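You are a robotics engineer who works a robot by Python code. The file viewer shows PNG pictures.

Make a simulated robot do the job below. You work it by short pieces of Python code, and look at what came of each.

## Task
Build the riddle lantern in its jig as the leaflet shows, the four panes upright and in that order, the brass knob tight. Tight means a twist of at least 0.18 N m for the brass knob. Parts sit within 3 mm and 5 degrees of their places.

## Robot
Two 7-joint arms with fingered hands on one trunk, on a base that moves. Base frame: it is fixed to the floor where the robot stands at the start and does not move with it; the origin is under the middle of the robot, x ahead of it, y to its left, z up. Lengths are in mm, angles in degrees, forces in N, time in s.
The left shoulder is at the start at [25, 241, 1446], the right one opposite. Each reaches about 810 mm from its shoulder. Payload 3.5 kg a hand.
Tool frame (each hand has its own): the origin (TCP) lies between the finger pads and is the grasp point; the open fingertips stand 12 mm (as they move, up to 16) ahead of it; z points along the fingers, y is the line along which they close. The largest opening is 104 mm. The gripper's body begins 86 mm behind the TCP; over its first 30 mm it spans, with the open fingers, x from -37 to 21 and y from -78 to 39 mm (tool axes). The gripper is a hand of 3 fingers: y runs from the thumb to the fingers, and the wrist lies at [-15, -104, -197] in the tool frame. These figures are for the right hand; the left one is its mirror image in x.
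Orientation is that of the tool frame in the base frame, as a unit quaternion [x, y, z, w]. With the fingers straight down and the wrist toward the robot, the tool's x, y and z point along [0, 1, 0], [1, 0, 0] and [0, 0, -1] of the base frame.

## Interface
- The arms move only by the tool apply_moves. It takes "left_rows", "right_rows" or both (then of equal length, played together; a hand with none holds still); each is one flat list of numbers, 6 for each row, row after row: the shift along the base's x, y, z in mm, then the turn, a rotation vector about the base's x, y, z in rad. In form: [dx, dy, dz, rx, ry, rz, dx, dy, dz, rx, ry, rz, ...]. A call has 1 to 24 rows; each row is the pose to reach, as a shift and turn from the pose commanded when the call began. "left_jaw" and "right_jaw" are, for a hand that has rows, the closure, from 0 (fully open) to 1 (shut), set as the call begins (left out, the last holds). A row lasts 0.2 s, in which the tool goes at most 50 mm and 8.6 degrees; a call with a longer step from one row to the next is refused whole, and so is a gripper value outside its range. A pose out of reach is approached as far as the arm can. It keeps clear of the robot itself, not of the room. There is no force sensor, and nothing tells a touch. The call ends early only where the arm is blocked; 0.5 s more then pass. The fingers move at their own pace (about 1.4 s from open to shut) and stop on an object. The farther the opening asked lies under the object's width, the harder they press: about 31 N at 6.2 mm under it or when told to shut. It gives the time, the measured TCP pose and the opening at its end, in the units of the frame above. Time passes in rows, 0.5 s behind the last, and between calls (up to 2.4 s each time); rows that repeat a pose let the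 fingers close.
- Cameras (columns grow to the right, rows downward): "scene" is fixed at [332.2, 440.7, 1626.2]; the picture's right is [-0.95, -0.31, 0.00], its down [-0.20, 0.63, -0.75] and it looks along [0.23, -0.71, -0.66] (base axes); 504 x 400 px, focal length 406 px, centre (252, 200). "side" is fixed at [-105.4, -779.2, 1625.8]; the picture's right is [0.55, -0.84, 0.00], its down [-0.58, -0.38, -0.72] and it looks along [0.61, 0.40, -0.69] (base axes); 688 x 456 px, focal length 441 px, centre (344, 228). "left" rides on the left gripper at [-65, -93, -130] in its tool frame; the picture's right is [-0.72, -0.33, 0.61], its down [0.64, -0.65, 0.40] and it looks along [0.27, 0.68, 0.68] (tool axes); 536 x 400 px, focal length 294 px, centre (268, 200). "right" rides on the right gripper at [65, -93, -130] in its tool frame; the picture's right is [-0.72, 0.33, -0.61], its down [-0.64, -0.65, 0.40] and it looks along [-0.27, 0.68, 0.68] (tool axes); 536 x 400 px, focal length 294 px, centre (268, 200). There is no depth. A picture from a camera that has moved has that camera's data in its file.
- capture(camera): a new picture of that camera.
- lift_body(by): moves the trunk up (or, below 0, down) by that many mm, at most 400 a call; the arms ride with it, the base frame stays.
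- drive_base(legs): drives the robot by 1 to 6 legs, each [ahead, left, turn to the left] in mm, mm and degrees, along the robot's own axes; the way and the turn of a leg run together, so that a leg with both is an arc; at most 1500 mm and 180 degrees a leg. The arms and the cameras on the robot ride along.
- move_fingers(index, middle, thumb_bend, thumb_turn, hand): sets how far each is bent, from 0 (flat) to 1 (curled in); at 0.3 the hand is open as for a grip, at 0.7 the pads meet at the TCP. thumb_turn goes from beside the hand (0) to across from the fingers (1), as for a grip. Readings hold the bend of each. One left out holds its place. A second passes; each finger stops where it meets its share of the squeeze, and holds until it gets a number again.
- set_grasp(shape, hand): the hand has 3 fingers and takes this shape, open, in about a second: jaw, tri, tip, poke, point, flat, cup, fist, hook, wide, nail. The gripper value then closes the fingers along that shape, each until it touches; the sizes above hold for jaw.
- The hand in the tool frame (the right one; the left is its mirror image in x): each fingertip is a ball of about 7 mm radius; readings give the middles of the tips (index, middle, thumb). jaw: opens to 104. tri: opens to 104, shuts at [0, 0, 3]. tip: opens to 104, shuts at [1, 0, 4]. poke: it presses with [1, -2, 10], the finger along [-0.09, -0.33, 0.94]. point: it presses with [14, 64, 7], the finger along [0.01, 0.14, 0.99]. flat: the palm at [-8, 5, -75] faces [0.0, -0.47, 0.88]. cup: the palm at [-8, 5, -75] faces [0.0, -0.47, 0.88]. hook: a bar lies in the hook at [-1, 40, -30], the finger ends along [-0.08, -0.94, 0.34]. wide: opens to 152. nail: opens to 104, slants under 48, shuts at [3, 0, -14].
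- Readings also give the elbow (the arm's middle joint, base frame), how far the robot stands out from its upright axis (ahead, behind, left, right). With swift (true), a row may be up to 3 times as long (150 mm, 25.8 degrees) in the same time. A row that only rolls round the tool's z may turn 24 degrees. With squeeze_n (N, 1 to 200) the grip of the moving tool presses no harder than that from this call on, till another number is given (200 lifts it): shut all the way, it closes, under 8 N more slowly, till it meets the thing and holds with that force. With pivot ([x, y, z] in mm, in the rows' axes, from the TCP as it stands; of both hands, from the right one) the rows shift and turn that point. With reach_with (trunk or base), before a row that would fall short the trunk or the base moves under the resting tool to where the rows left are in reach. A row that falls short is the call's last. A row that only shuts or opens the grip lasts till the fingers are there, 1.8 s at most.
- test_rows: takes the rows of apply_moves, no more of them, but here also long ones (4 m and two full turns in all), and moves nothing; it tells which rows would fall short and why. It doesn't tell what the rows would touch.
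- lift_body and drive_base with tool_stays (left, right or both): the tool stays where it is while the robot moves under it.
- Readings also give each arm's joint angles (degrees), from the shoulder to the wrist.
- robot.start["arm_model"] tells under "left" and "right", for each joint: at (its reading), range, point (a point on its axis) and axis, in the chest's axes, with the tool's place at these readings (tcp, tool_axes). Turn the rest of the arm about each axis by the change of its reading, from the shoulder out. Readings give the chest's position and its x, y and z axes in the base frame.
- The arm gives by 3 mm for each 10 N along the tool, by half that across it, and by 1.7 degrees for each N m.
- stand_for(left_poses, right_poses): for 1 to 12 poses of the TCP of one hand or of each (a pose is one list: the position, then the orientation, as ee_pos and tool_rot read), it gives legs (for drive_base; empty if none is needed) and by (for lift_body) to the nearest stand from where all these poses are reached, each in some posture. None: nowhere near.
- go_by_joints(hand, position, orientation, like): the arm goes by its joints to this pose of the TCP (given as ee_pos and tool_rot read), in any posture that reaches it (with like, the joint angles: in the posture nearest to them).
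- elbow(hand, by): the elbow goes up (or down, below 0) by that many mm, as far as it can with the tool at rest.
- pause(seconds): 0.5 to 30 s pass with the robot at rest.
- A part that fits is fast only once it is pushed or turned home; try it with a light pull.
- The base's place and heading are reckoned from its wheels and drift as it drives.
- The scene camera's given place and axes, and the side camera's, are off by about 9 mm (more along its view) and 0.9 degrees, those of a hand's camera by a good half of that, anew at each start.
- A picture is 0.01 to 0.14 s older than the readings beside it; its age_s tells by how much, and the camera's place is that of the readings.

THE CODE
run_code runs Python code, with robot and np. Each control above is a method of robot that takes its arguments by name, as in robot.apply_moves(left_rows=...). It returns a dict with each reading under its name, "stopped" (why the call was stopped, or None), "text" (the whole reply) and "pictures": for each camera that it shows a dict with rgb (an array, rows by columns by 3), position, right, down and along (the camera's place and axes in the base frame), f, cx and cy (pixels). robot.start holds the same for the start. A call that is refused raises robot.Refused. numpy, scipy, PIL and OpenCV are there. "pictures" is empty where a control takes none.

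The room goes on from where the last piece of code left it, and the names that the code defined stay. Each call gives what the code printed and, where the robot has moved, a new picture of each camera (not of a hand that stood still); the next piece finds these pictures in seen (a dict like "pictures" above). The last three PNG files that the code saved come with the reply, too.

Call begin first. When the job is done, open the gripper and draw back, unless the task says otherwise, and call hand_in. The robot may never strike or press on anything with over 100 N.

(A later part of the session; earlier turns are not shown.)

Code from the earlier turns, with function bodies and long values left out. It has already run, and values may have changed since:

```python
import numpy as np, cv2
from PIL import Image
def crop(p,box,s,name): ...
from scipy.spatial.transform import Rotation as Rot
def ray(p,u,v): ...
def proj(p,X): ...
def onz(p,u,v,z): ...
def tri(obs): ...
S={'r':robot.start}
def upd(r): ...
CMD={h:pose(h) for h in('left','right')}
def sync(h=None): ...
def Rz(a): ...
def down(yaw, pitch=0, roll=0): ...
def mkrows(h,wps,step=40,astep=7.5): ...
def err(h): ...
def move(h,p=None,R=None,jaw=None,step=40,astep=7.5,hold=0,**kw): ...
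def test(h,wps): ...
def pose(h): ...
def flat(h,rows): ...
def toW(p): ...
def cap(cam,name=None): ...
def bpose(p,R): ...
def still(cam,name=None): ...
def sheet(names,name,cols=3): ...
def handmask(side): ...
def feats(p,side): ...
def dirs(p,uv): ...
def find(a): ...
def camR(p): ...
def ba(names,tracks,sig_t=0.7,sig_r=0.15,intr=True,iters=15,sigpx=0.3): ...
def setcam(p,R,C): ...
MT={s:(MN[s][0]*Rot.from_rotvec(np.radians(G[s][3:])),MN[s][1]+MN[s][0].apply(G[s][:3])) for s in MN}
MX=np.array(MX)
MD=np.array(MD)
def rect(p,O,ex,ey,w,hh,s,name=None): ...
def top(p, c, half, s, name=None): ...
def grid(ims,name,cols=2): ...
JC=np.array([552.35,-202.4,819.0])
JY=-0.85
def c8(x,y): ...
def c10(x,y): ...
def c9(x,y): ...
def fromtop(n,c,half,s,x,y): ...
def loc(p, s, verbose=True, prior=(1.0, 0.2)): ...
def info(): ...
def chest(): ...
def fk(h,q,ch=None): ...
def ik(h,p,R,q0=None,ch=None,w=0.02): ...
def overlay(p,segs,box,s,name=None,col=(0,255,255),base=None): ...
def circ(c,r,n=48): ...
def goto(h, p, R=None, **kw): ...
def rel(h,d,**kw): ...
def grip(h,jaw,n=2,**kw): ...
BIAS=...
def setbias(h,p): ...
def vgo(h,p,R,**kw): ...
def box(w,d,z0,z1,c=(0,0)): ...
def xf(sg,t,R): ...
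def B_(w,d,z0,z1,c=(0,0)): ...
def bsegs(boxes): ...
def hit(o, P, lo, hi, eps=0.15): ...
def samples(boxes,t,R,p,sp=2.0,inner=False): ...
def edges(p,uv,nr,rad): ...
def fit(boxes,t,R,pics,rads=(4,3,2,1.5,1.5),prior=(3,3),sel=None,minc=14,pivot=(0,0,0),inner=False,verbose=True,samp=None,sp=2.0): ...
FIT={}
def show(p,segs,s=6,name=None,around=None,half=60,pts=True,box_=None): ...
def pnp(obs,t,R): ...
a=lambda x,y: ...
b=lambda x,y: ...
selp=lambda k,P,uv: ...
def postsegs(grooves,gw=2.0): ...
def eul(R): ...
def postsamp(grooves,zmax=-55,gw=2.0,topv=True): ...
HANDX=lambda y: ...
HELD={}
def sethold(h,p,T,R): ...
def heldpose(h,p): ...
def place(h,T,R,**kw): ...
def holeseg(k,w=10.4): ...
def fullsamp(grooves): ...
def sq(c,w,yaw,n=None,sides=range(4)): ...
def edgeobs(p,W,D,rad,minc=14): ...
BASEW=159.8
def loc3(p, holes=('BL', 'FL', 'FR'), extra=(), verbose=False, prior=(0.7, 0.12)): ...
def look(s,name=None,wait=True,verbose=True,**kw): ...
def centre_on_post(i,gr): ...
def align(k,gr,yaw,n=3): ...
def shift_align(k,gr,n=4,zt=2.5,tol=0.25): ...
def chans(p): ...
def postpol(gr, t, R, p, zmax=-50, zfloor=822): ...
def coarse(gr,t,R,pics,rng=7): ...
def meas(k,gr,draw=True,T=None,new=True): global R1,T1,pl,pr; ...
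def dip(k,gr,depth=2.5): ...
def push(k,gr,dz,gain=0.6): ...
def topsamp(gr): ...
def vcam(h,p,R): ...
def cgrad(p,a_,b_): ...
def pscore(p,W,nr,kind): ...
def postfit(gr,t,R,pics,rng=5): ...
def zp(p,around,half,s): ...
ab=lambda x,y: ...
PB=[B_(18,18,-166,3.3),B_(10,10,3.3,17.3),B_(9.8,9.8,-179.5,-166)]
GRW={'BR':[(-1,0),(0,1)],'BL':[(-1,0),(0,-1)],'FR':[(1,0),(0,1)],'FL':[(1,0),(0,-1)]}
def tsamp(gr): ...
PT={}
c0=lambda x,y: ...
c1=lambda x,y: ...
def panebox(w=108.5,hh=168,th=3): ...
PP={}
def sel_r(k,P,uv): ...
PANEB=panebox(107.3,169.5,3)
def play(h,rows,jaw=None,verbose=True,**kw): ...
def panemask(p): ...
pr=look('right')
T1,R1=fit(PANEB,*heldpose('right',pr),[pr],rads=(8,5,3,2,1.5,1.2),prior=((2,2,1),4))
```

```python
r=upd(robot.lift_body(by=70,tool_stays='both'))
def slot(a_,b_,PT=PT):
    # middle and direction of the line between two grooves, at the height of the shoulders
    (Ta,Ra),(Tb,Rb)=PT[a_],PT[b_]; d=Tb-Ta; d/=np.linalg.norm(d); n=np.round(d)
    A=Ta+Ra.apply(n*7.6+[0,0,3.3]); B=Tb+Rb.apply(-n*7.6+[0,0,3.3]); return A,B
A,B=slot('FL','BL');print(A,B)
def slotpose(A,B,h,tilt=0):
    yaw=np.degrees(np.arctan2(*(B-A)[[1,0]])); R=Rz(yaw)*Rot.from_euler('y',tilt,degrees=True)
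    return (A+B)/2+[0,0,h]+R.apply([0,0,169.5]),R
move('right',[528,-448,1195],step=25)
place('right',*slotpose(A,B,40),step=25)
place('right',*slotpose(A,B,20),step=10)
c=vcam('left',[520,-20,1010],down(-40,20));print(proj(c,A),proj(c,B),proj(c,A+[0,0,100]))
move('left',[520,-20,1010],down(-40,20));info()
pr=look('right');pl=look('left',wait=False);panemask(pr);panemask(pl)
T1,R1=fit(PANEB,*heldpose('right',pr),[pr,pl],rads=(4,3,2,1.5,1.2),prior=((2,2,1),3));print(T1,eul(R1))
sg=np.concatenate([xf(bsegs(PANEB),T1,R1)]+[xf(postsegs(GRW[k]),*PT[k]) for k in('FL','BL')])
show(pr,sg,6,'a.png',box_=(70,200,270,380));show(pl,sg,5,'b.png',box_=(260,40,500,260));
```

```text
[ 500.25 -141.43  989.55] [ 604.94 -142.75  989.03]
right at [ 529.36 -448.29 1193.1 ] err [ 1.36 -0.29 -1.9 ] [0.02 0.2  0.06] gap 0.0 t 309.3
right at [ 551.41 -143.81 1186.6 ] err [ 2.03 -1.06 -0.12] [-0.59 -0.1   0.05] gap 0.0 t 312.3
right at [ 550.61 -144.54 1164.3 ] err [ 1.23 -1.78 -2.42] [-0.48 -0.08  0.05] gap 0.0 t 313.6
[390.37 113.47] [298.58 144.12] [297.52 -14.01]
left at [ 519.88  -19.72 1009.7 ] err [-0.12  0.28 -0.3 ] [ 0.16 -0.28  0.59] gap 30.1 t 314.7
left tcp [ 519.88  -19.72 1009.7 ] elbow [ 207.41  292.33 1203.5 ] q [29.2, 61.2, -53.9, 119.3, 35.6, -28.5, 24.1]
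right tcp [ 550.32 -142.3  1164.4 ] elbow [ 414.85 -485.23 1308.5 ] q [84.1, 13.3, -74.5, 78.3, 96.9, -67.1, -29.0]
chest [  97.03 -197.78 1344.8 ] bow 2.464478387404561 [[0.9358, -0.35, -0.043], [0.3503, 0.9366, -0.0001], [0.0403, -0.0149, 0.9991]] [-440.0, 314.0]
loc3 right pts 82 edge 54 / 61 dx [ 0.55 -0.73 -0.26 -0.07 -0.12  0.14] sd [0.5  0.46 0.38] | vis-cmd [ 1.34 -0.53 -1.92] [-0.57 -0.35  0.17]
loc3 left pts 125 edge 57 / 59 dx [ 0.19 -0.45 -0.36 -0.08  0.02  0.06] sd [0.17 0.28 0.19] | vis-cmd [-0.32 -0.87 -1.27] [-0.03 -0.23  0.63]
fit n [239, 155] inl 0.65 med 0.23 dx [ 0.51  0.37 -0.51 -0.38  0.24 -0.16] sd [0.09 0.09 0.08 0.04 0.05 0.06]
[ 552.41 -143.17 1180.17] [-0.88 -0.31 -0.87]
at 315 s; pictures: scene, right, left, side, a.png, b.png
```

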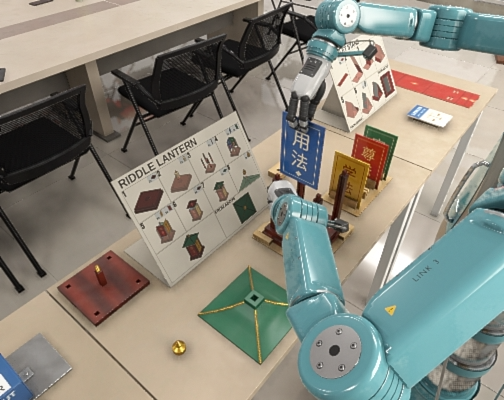

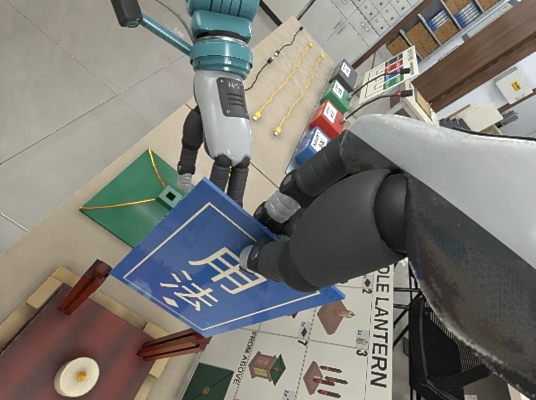

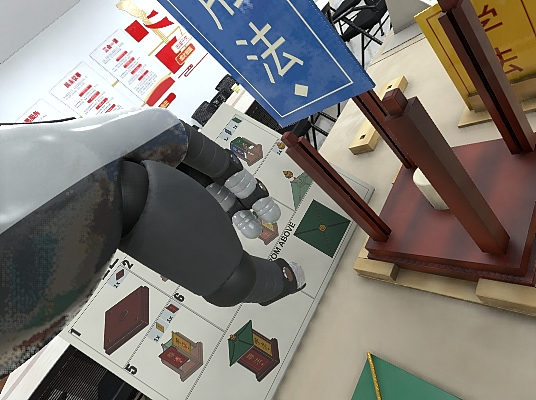

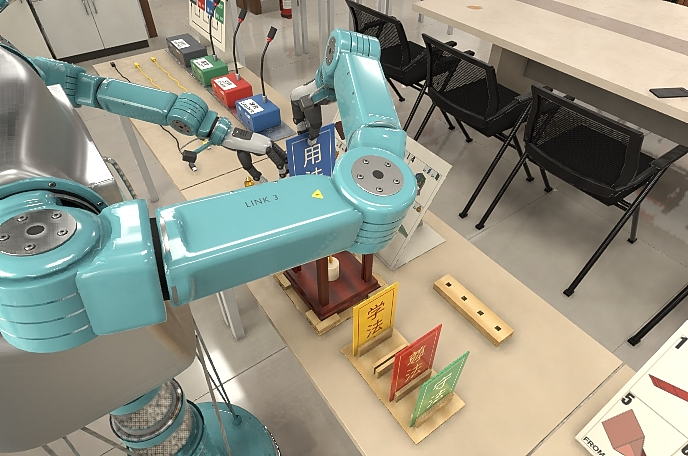

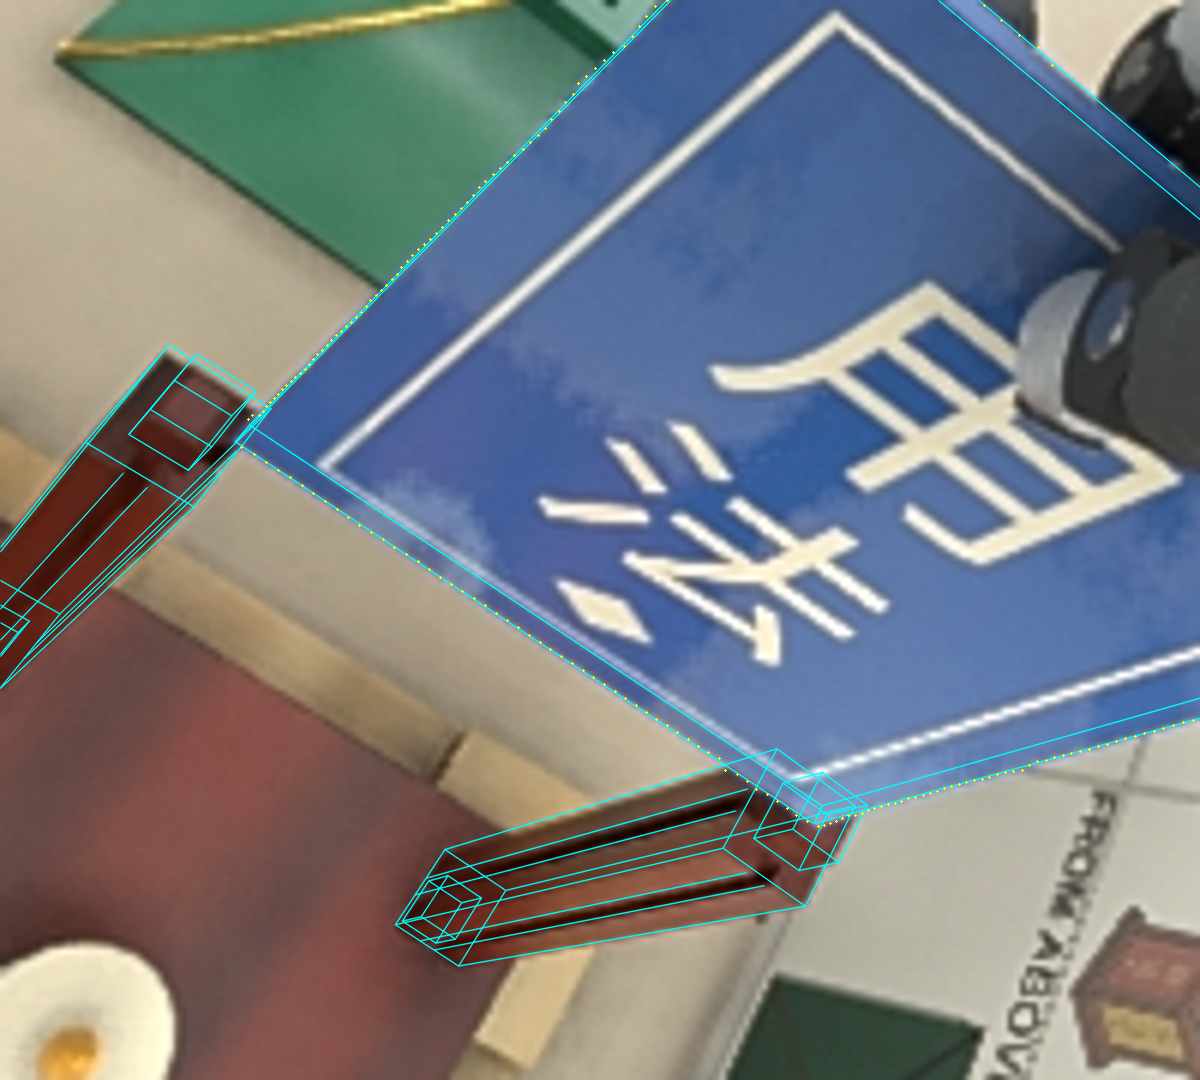

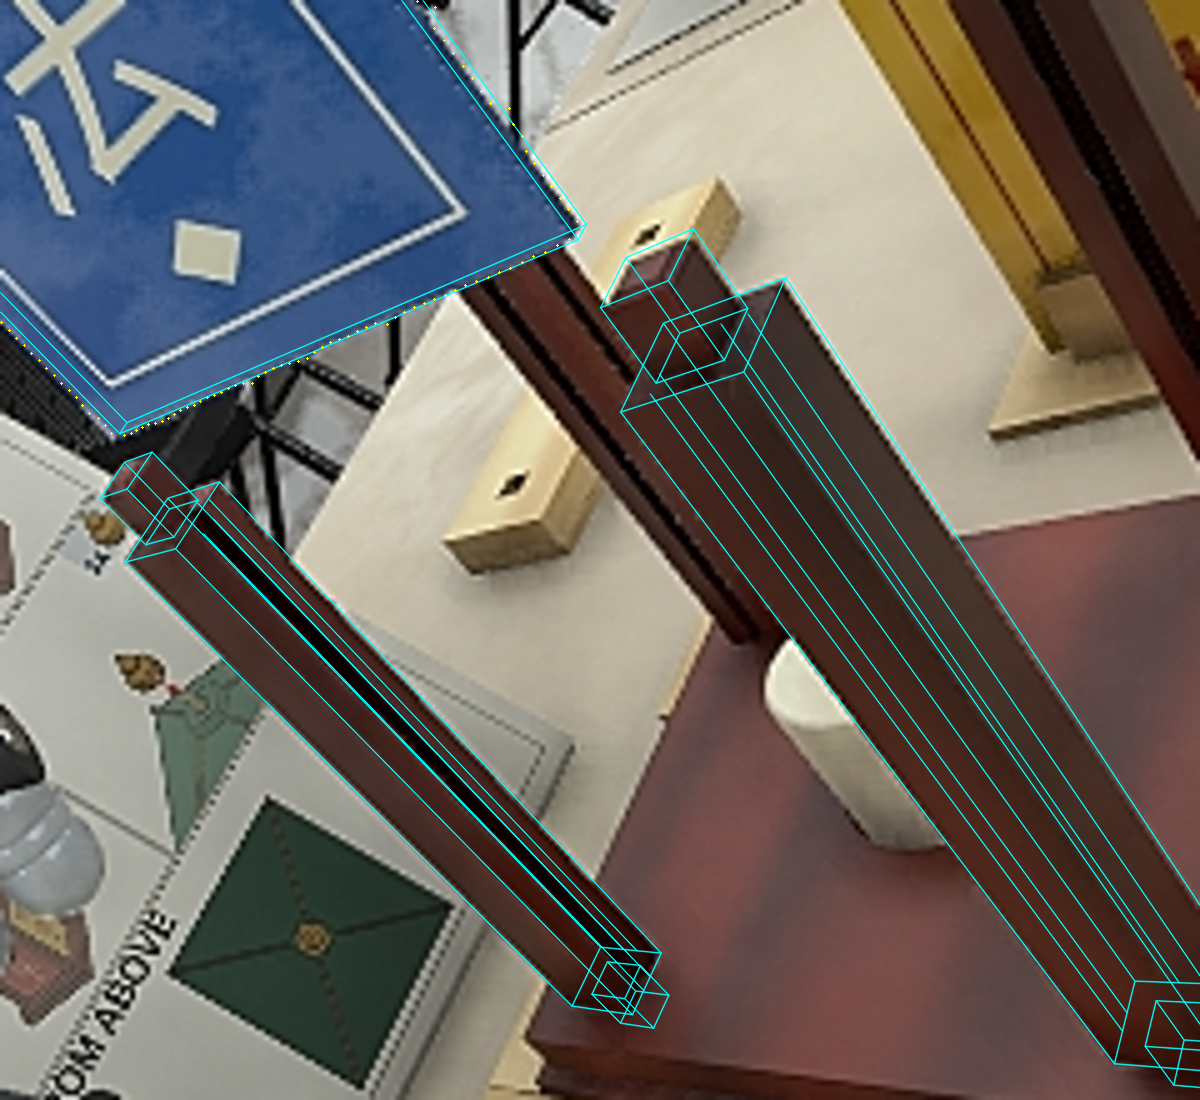

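```python
class Obj:
    def __init__(s,name,boxes,t,R,prior=None,pivot=(0,0,0),samp=None,minc=10,segs=None,occl=True):
        s.name=name;s.boxes=boxes;s.t=np.array(t,float);s.R=R;s.prior=prior;s.pivot=np.array(pivot,float);s.samp=samp;s.minc=minc;s.occl=occl
        s.segs=bsegs(boxes) if segs is None else segs
    def world(s): return xf(s.segs,s.t,s.R)
def mapobs(p):
    uv,d=p['feat'];z=(MX-p['position'])@p['along'];pr_=proj(p,MX)
    vis=np.where((z>60)&(pr_[:,0]>0)&(pr_[:,0]<536)&(pr_[:,1]>0)&(pr_[:,1]<400)&MOK)[0]
    if not len(vis): return np.zeros((0,3)),np.zeros((0,2))
    D=d@MD[vis].T; D[np.linalg.norm(uv[:,None,:]-pr_[vis][None],axis=2)>3]=0
    j=D.argmax(1);ok=D.max(1)>0.9;return MX[vis[j[ok]]],uv[ok]
MOK=~((MX[:,0]>440)&(MX[:,0]<620)&(MX[:,1]<-360)&(MX[:,1]>-620)&(MX[:,2]>790))&~((np.abs(MX[:,0]-775)<45)&(MX[:,1]<-280)&(MX[:,1]>-560)&(MX[:,2]>805))
def joint(objs,pics,rads=(3,2,1.5,1.2,1.2),verbose=True,camprior=(0.7,0.12),mapsig=0.5):
    free=[o for o in objs if o.prior is not None]; n=6*(len(pics)+len(free)); x=np.zeros(n)
    for i,p in enumerate(pics):
        x[6*i:6*i+6]=np.r_[p['position']-p['raw'][1],np.degrees(Rot.from_matrix(camR(p)@p['raw'][0].T).as_rotvec())]
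    base={o.name:(o.t+o.R.apply(o.pivot),o.R) for o in free}; oi={o.name:6*(len(pics)+k) for k,o in enumerate(free)}
    pw=np.concatenate([np.tile(np.r_[[camprior[0]]*3,[camprior[1]]*3],len(pics))]+[np.r_[np.broadcast_to(o.prior[0],3),np.broadcast_to(o.prior[1],3)] for o in free])**-2.0
    rv=lambda v:cv2.Rodrigues(np.radians(v))[0]
    def opose(o,x):
        if o.prior is None: return o.t,o.R.as_matrix()
        c,R0=base[o.name];y=x[oi[o.name]:oi[o.name]+6];R=rv(y[3:])@R0.as_matrix();return c+y[:3]-R@o.pivot,R
    def pj(i,x,X):
        Rr,Cr=pics[i]['raw'];y=x[6*i:6*i+6];q=(X-Cr-y[:3])@(rv(y[3:])@Rr);return q[:,:2]/q[:,2:]*293.8+[268,200]
    mo=[mapobs(p) for p in pics]
    for rad in rads:
        blocks=[]
        for i,p in enumerate(pics):
            if 'mask' not in p: p['mask']=handmask(p['side'])
            for o in objs:
                P,D=samples(o.boxes,o.t,o.R,p) if o.samp is None else o.samp(o.t,o.R,p)
                if not len(P): continue
                W=o.t+o.R.apply(P);uv=proj(p,W);tg=proj(p,W+o.R.apply(D)*0.5)-uv;tg/=np.linalg.norm(tg,axis=1,keepdims=True);nr=np.stack([tg[:,1],-tg[:,0]],1)
                ok=(uv[:,0]>3)&(uv[:,0]<533)&(uv[:,1]>3)&(uv[:,1]<397)&((W-p['position'])@p['along']>20)
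                ok&=p['mask'][np.clip(uv[:,1].astype(int),0,399),np.clip(uv[:,0].astype(int),0,535)]>0
                for o2 in objs:
                    if o2 is o or not o2.occl: continue
                    Ri=o2.R.inv();e_=Ri.apply(p['position']-o2.t);W2=Ri.apply(W-o2.t);W2=W2+(e_-W2)/np.linalg.norm(e_-W2,axis=1,keepdims=True)*2.5
                    for lo,hi in o2.boxes: ok&=~hit(e_,W2,lo-1.0,hi+1.0,0)
                if not ok.any(): continue
                s,gm=edges(p,uv[ok],nr[ok],rad);k=gm>o.minc
                if k.any(): blocks.append((i,o,P[ok][k],(uv[ok]+nr[ok]*s[:,None])[k],nr[ok][k]))
        def fb(b,x):
            i,o,P,u,nr=b;t,R=opose(o,x);return ((pj(i,x,t+P@R.T)-u)*nr).sum(1)
        for it in range(4):
            H=np.diag(pw).copy();g_=pw*x
            items=[(lambda x,b=b:fb(b,x),list(range(6*b[0],6*b[0]+6))+(list(range(oi[b[1].name],oi[b[1].name]+6)) if b[1].prior is not None else []),0.6) for b in blocks]
            items+=[(lambda x,i=i:(pj(i,x,mo[i][0])-mo[i][1]).ravel(),list(range(6*i,6*i+6)),mapsig) for i in range(len(pics)) if len(mo[i][0])]
            for f,idx,sig in items:
                r=f(x);w=1/(1+(r/(rad*0.35))**2)/sig;J=np.zeros((len(r),len(idx)))
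                for a_,k in enumerate(idx):
                    x2=x.copy();x2[k]+=1e-3;J[:,a_]=(f(x2)-r)/1e-3*w
                H[np.ix_(idx,idx)]+=J.T@J;g_[idx]+=J.T@(r*w)
            x=x-np.linalg.solve(H,g_)
        for i,p in enumerate(pics):
            y=x[6*i:6*i+6];setcam(p,rv(y[3:])@p['raw'][0],p['raw'][1]+y[:3]);s=p['side']
            Rt=Rot.from_matrix(camR(p))*MT[s][0].inv(); p['vt']=(p['position']-Rt.apply(MT[s][1]),Rt)
        for o in free:
            t,R=opose(o,x);o.t=t;o.R=Rot.from_matrix(R)
    FIT['obs']=[(pics[b[0]],b[2],b[3],b[4]) for b in blocks]
    if verbose:
        sd_=np.sqrt(np.diag(np.linalg.inv(H)))
        print(' '.join('%s/%s:%d(%.2f)'%(b[1].name,pics[b[0]]['side'][0],len(b[2]),np.median(np.abs(fb(b,x)))) for b in blocks))
        if verbose>1: print(x.reshape(-1,6),sd_.reshape(-1,6))
    return x
def basesamp(t,R,p):
    W,D,Nn=sq(np.zeros(3),BASEW,0);o=R.inv().apply(p['position']-t);far=((o-W)*Nn).sum(1)<-40;return W[far],D[far]
BASE=Obj('base',[B_(160,160,-14,0)],JC,Rz(JY),prior=((0.3,0.3,0.1),(0.02,0.02,0.1)),samp=basesamp,minc=18)
def mkpost(k,free=True): return Obj(k,PB,*PT[k],prior=((0.15,0.15,0.1),(0.1,0.1,0.7)) if free else None,pivot=(0,0,-166),samp=tsamp(GRW[k]),segs=postsegs(GRW[k]))
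def corners(o): return o.t+o.R.apply([[-53.65,0,-169.5],[53.65,0,-169.5]])
pane=Obj('pane',PANEB,T1,R1,prior=((2,2,1),3))
posts={k:mkpost(k) for k in GRW}
joint([BASE,pane]+list(posts.values()),[pr,pl],verbose=2)
A,B=slot('FL','BL',{k:(o.t,o.R) for k,o in posts.items()});print(A,B,corners(pane),eul(pane.R))
sg=np.concatenate([o.world() for o in(pane,posts['FL'],posts['BL'])])
show(pr,sg,6,'a.png',box_=(70,200,270,380));show(pl,sg,7,'b.png',box_=(270,60,430,180));
```

```text
base/r:50(0.16) pane/r:238(0.20) BL/r:524(0.12) FL/r:340(0.20) base/l:52(0.15) pane/l:156(0.17) BR/l:204(0.07) BL/l:444(0.16) FR/l:396(0.20) FL/l:218(0.22)
[[ 1.5  -0.01 -0.03 -0.07  0.02  0.08]
 [-0.2  -0.44 -0.48 -0.04 -0.01  0.04]
 [-0.36  0.59 -0.01  0.    0.   -0.01]
 [ 1.16  0.7   0.06 -0.01  0.32  0.22]
 [-0.09 -0.09 -0.    0.03 -0.02 -0.38]
 [ 0.15 -0.18  0.03  0.02 -0.04  0.26]
 [-0.02 -0.07 -0.01  0.06 -0.06 -0.15]
 [ 0.02  0.15 -0.01 -0.07  0.02  0.12]] [[0.32 0.31 0.22 0.04 0.04 0.03]
 [0.15 0.27 0.17 0.03 0.03 0.03]
 [0.16 0.16 0.09 0.02 0.02 0.09]
 [0.24 0.22 0.12 0.06 0.06 0.07]
 [0.13 0.13 0.1  0.09 0.08 0.56]
 [0.11 0.1  0.09 0.04 0.05 0.27]
 [0.11 0.14 0.09 0.08 0.05 0.26]
 [0.1  0.13 0.09 0.06 0.05 0.27]]
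[ 500.32 -141.06  989.54] [ 604.95 -143.02  989.06] [[ 499.88 -144.5  1010.76]
 [ 607.17 -145.72 1010.75]] [-0.89  0.01 -0.65]
at 315 s; pictures: a.png, b.png
```

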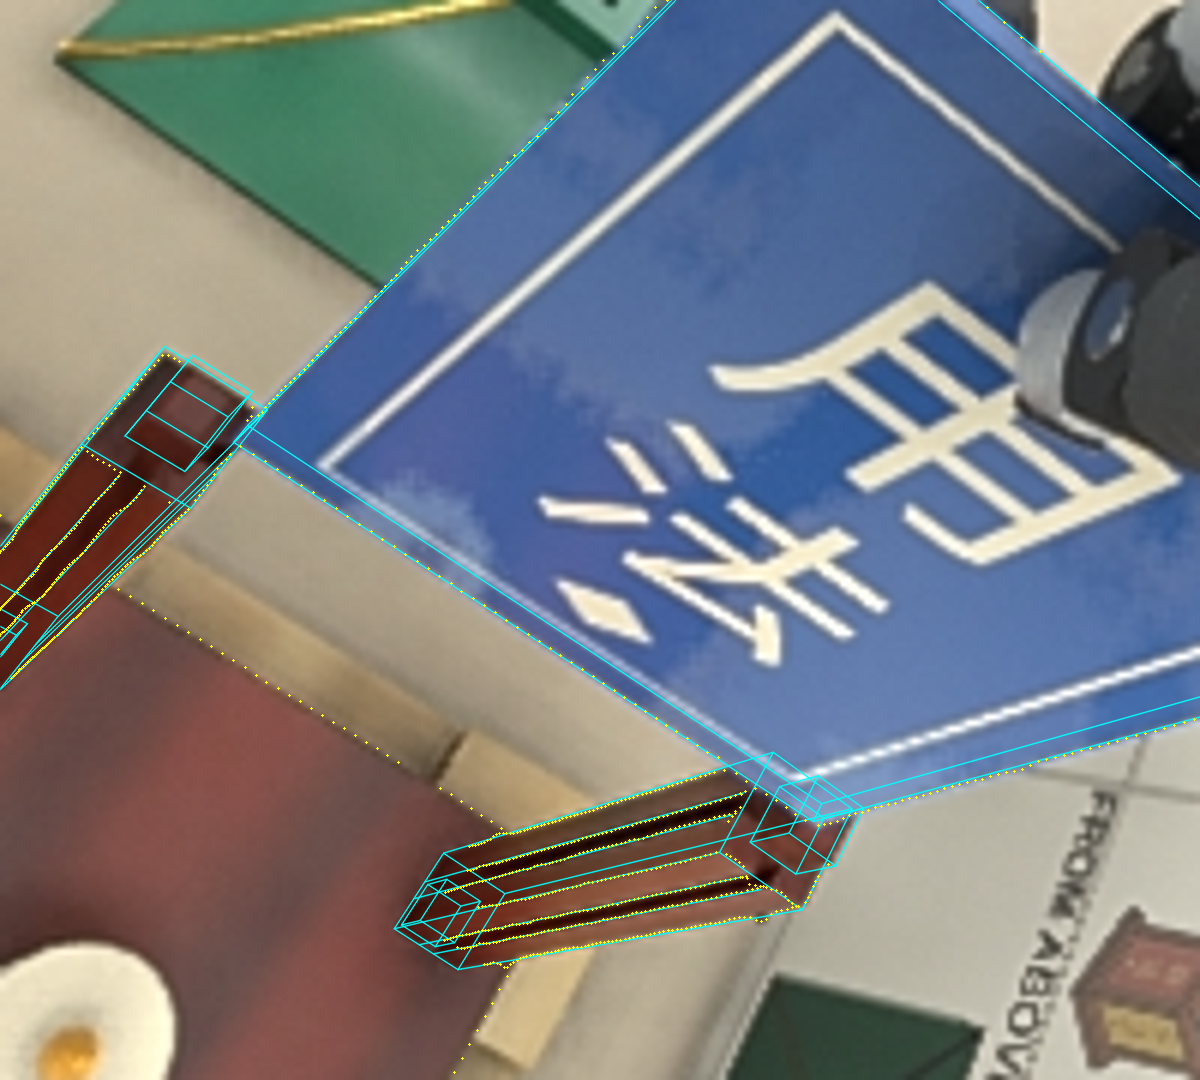

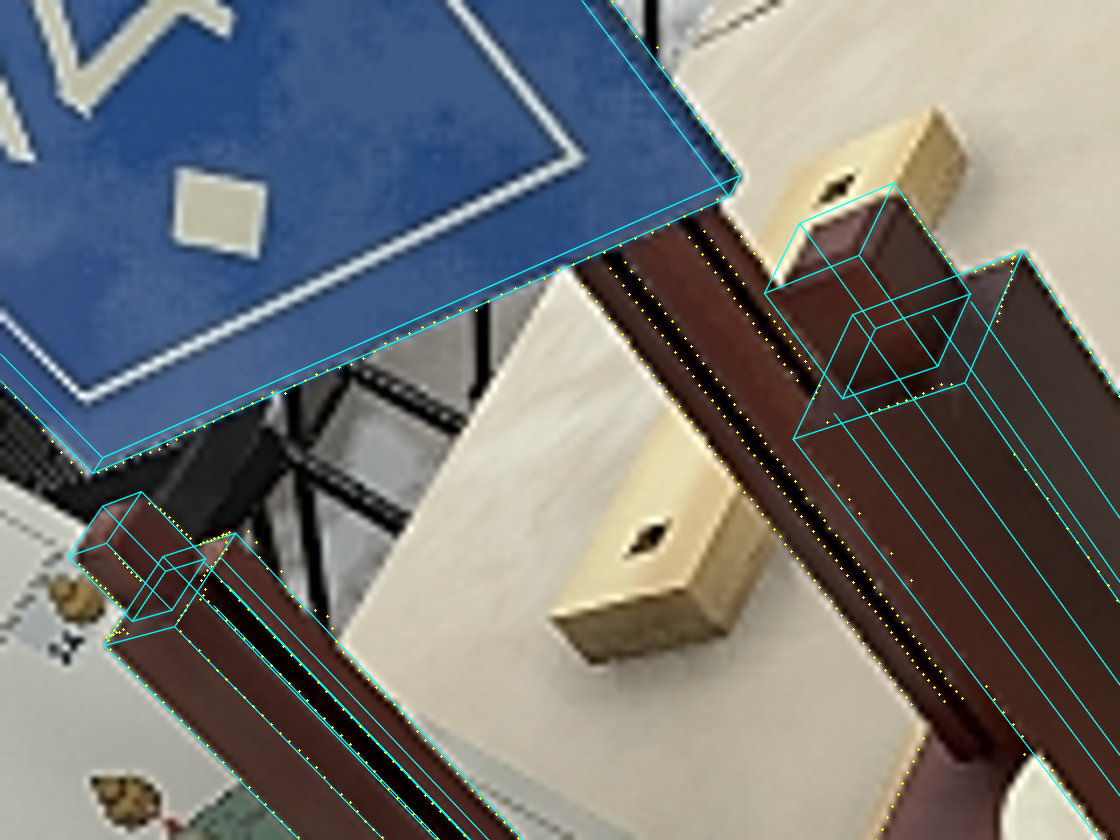

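```python
SET=[]   # panes already in place (they hide things)
def pmeas(a_,b_,new=True,draw=True,rads=(3,2,1.5,1.2,1.2),wait=True):
    global pr,pl,A,B,E
    if new:
        pr=look('right',verbose=False,wait=wait);pl=look('left',wait=False,verbose=False);panemask(pr);panemask(pl)
        pane.t,pane.R=heldpose('right',pr)
    for k in posts: posts[k].t,posts[k].R=PT[k]
    BASE.t,BASE.R=BASE0
    joint([BASE,pane]+list(posts.values())+SET,[pr,pl],rads=rads,verbose=draw)
    A,B=slot(a_,b_,{k:(o.t,o.R) for k,o in posts.items()})
    d=(B-A)/np.linalg.norm(B-A);d[2]=0;M=np.array([d,[-d[1],d[0],0],[0,0,1]]);c=corners(pane);mid=(A+B)/2
    E=(c-[mid-d*53.65,mid+d*53.65])@M.T
    t,Q=pr['vt'];Rs=Rot.from_matrix(M)*pane.R
    print(a_,E[0],b_,E[1],'ang',eul(Rs),'| inhand',Q.inv().apply(c.mean(0)-t),'| vis-cmd',t-CMD['right'][0])
    if draw:
        sg=np.concatenate([o.world() for o in(pane,posts[a_],posts[b_])])
        grid([show(p,sg,10,around=X,half=28) for p in(pr,pl) for X in(A,B)],'a.png',2)
    return E
def palign(h,tilt=0,**kw):
    sethold('right',pr,pane.t,pane.R); place('right',*slotpose(A,B,h,tilt),verbose=False,**kw)
BASE0=(BASE.t.copy(),BASE.R)
for k in('FL','BL'): PT[k]=(posts[k].t,posts[k].R)
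palign(18,step=4,astep=1);pmeas('FL','BL',draw=False)
palign(17,step=4,astep=1);pmeas('FL','BL');
```

```text
FL [-0.64 -1.18 18.1 ] BL [-0.64 -0.46 17.96] ang [0.   0.07 0.39] | inhand [ -1.53  -6.44 153.87] | vis-cmd [ 1.73 -0.58 -1.92]
base/r:47(0.12) pane/r:238(0.16) BL/r:534(0.11) FL/r:344(0.16) base/l:53(0.10) pane/l:161(0.15) BR/l:174(0.07) BL/l:444(0.16) FR/l:399(0.17) FL/l:231(0.16)
FL [ 0.04 -0.12 16.89] BL [ 0.04 -0.21 16.59] ang [-0.02  0.16 -0.04] | inhand [ -1.52  -6.4  154.02] | vis-cmd [ 2.13 -0.74 -2.02]
at 317 s; pictures: scene, right, side, a.png
```

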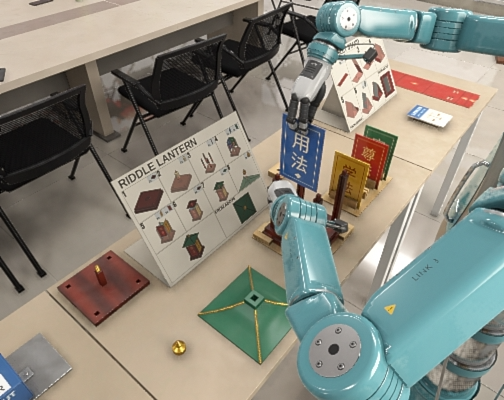

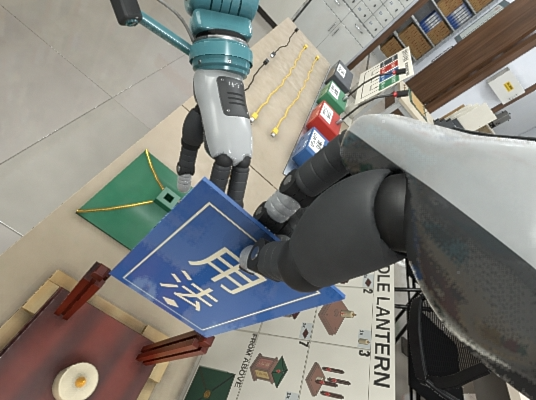

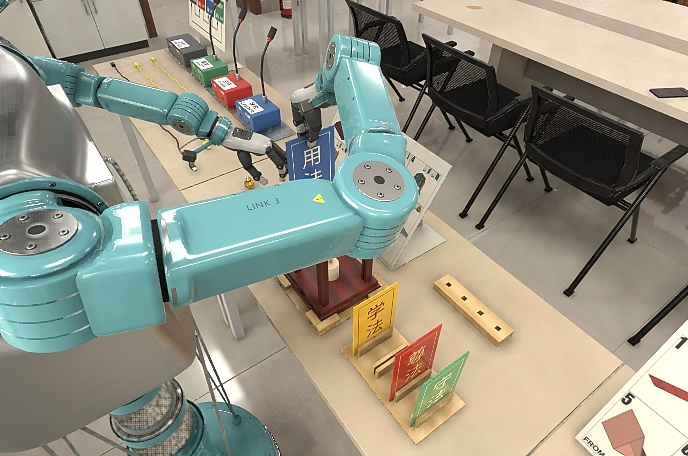

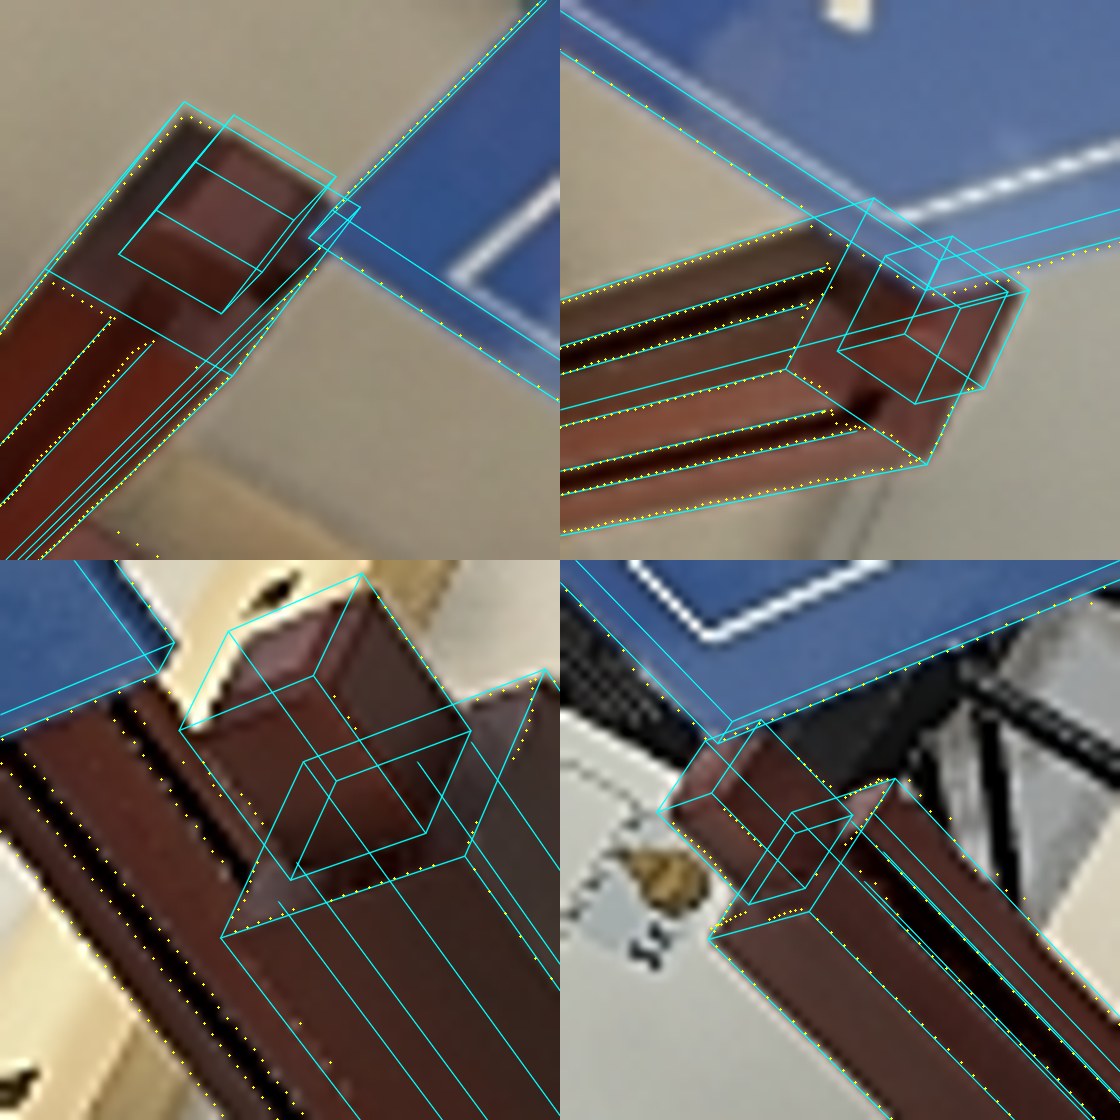

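```python
palign(2.5,step=3,astep=1);pmeas('FL','BL',draw=False)
if np.abs(E[:,:2]).max()>0.3:
    palign(2.0,step=3,astep=1);pmeas('FL','BL',draw=False)
if np.abs(E[:,:2]).max()<0.5:
    palign(-3,step=1.7,astep=1);pmeas('FL','BL')
```

```text
FL [-1.1   0.48  1.99] BL [-1.11  0.54  0.79] ang [-0.06  0.64  0.03] | inhand [  0.68  -7.2  153.9 ] | vis-cmd [ 2.32  0.1  -3.21]
FL [-0.99  0.75  2.65] BL [-0.99  0.81  1.93] ang [0.25 0.38 0.03] | inhand [  0.81  -7.25 154.03] | vis-cmd [ 2.4   0.11 -2.78]
at 320 s; pictures: scene, right, side
```

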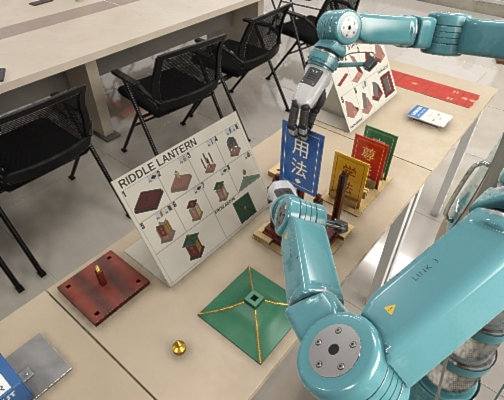

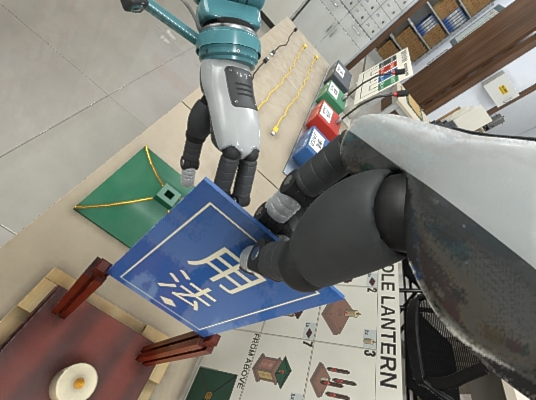

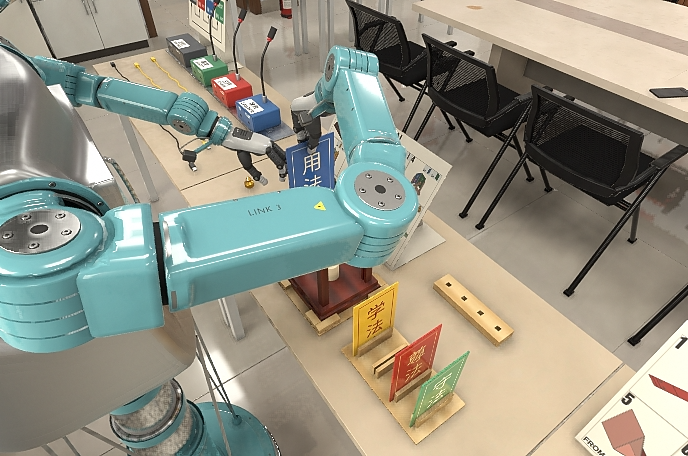

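```python
pmeas('FL','BL',new=False)
grid([np.array(Image.fromarray(p['rgb']).crop(tuple(np.r_[np.int32(proj(p,X))-28,np.int32(proj(p,X))+28])).resize((560,560),Image.BICUBIC)) for p in(pr,pl) for X in(A,B)],'b.png',2)
print(S['r']['right_fingertips'])
```

```text
base/r:45(0.10) pane/r:232(0.17) BL/r:522(0.11) FL/r:331(0.20) base/l:52(0.07) pane/l:168(0.11) BR/l:121(0.06) BL/l:415(0.15) FR/l:399(0.17) FL/l:237(0.23)
FL [-0.99  0.74  2.65] BL [-0.99  0.81  1.93] ang [0.25 0.39 0.04] | inhand [  0.81  -7.25 154.03] | vis-cmd [ 2.4   0.11 -2.78]
[[6.0, 6.8, 3.9], [-10.6, 5.2, 4.2], [0.6, -5.6, 3.0]]
at 320 s; pictures: a.png, b.png
```

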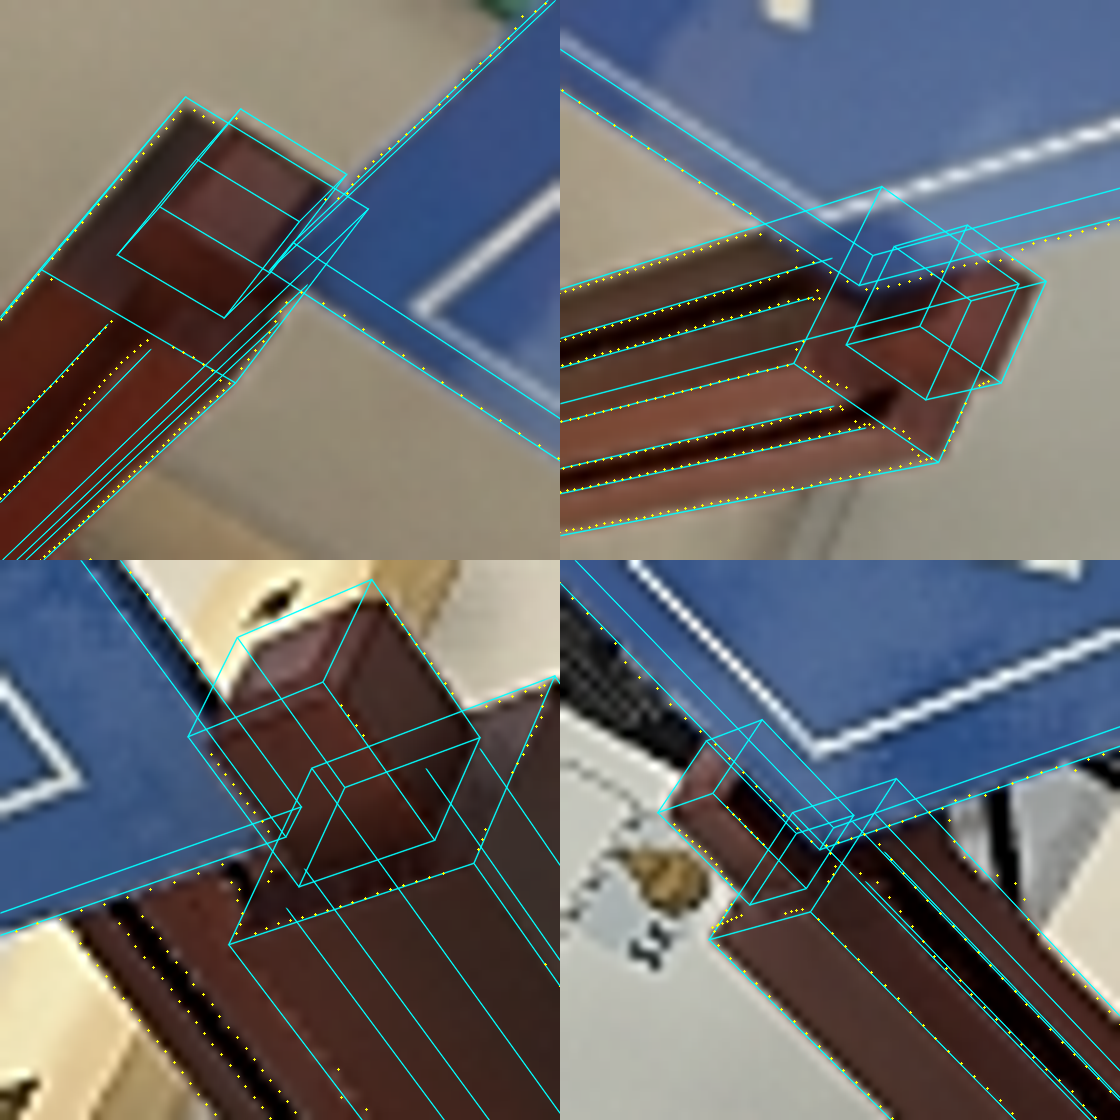

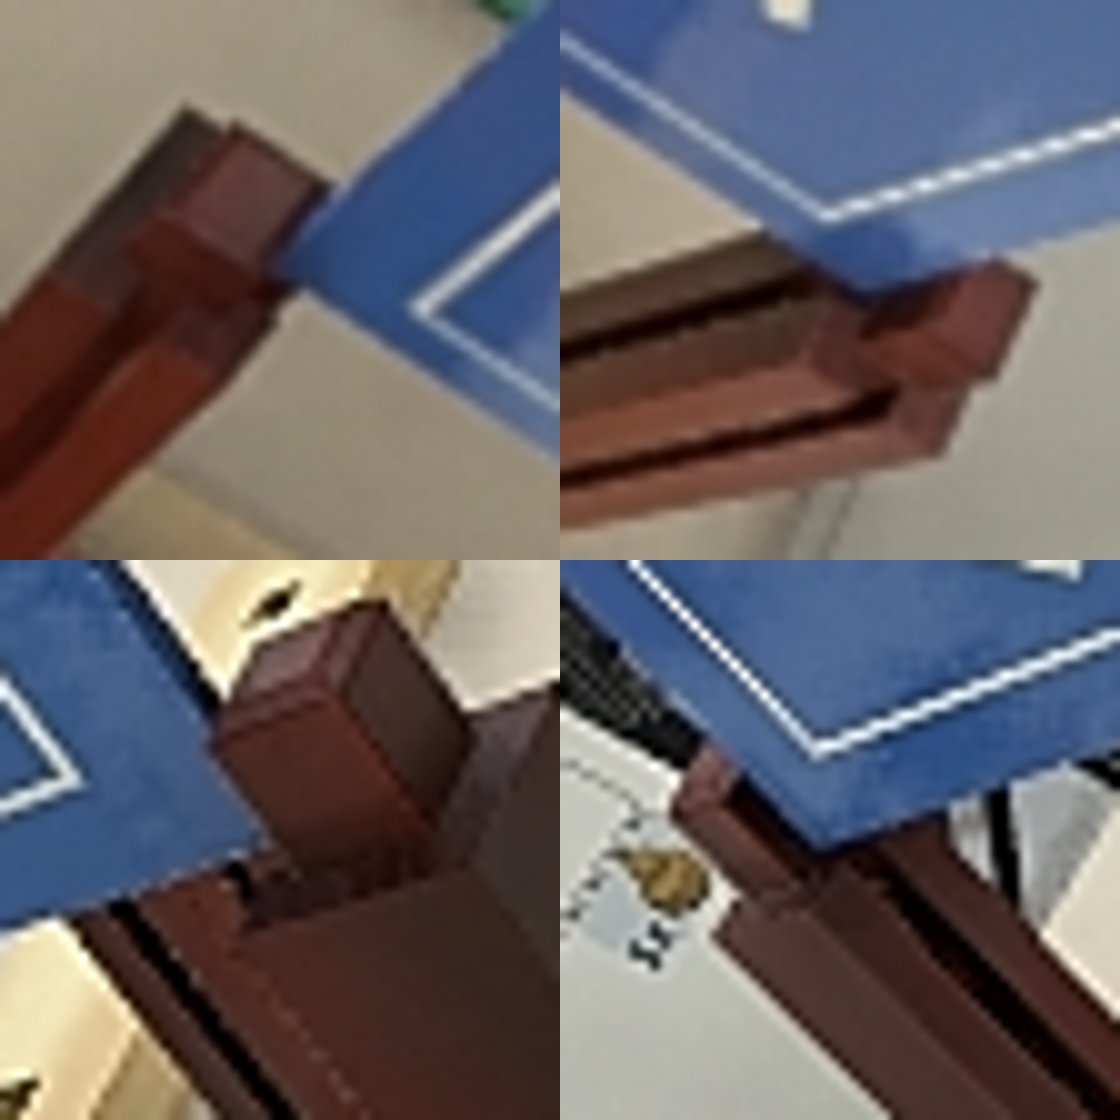

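```python
def pshift(dz=0,gain=1.0,**kw):
    d=(B-A)/np.linalg.norm(B-A);d[2]=0;M=np.array([d,[-d[1],d[0],0],[0,0,1]]);e=E.mean(0)
    sethold('right',pr,pane.t,pane.R)
    rel('right',M.T@np.r_[-e[:2]*gain,dz],verbose=False,**kw)
for i in range(4):
    pshift(2-E[:,2].min() if abs(2-E[:,2].min())>0.8 else 0);pmeas('FL','BL',draw=False)
    if np.abs(E[:,:2]).max()<0.35: break
```

```text
FL [-0.7  -0.24  2.37] BL [-0.7  -0.04  1.52] ang [0.29 0.45 0.1 ] | inhand [  1.    -7.27 154.01] | vis-cmd [ 2.07 -0.2  -3.15]
FL [-0.25 -0.99  3.29] BL [-0.25 -0.9   2.38] ang [0.23 0.49 0.05] | inhand [  1.26  -7.28 154.05] | vis-cmd [ 1.93 -0.87 -2.21]
FL [-0.03  0.27  3.05] BL [-0.03  0.4   2.11] ang [0.22 0.5  0.07] | inhand [  1.24  -7.3  154.05] | vis-cmd [ 2.02 -0.61 -2.46]
FL [-0.04  0.26  3.07] BL [-0.05  0.49  2.1 ] ang [0.23 0.52 0.12] | inhand [  1.22  -7.29 154.08] | vis-cmd [ 1.93 -0.32 -2.43]
at 324 s; pictures: scene, side
```

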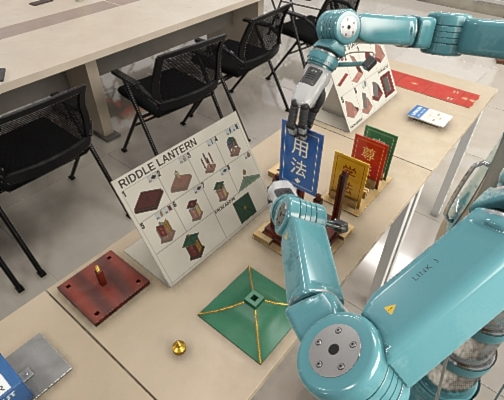

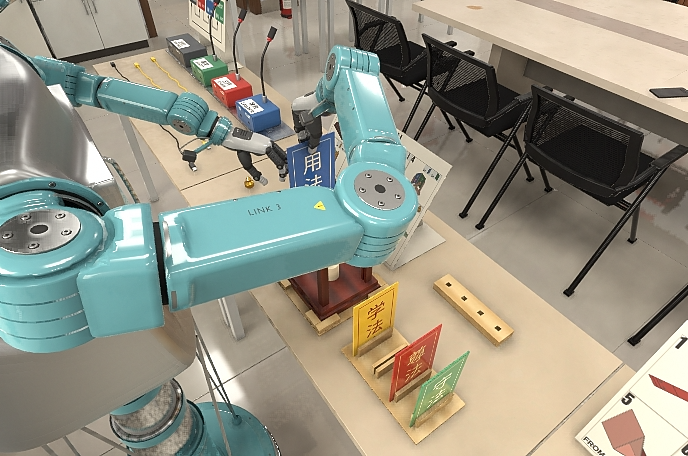

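```python
pshift(-5,step=1.7);pmeas('FL','BL');
```

```text
base/r:42(0.07) pane/r:229(0.17) BL/r:514(0.11) FL/r:199(1.04) base/l:51(0.07) pane/l:170(0.16) BR/l:113(0.07) BL/l:413(0.14) FR/l:409(0.18) FL/l:114(1.10)
FL [-6.04  1.1   0.74] BL [-6.22  1.1  -5.48] ang [0.34 3.32 0.  ] | inhand [  9.18  -6.1  153.57] | vis-cmd [ 2.91  0.46 -2.82]
at 326 s; pictures: scene, right, side, a.png
```

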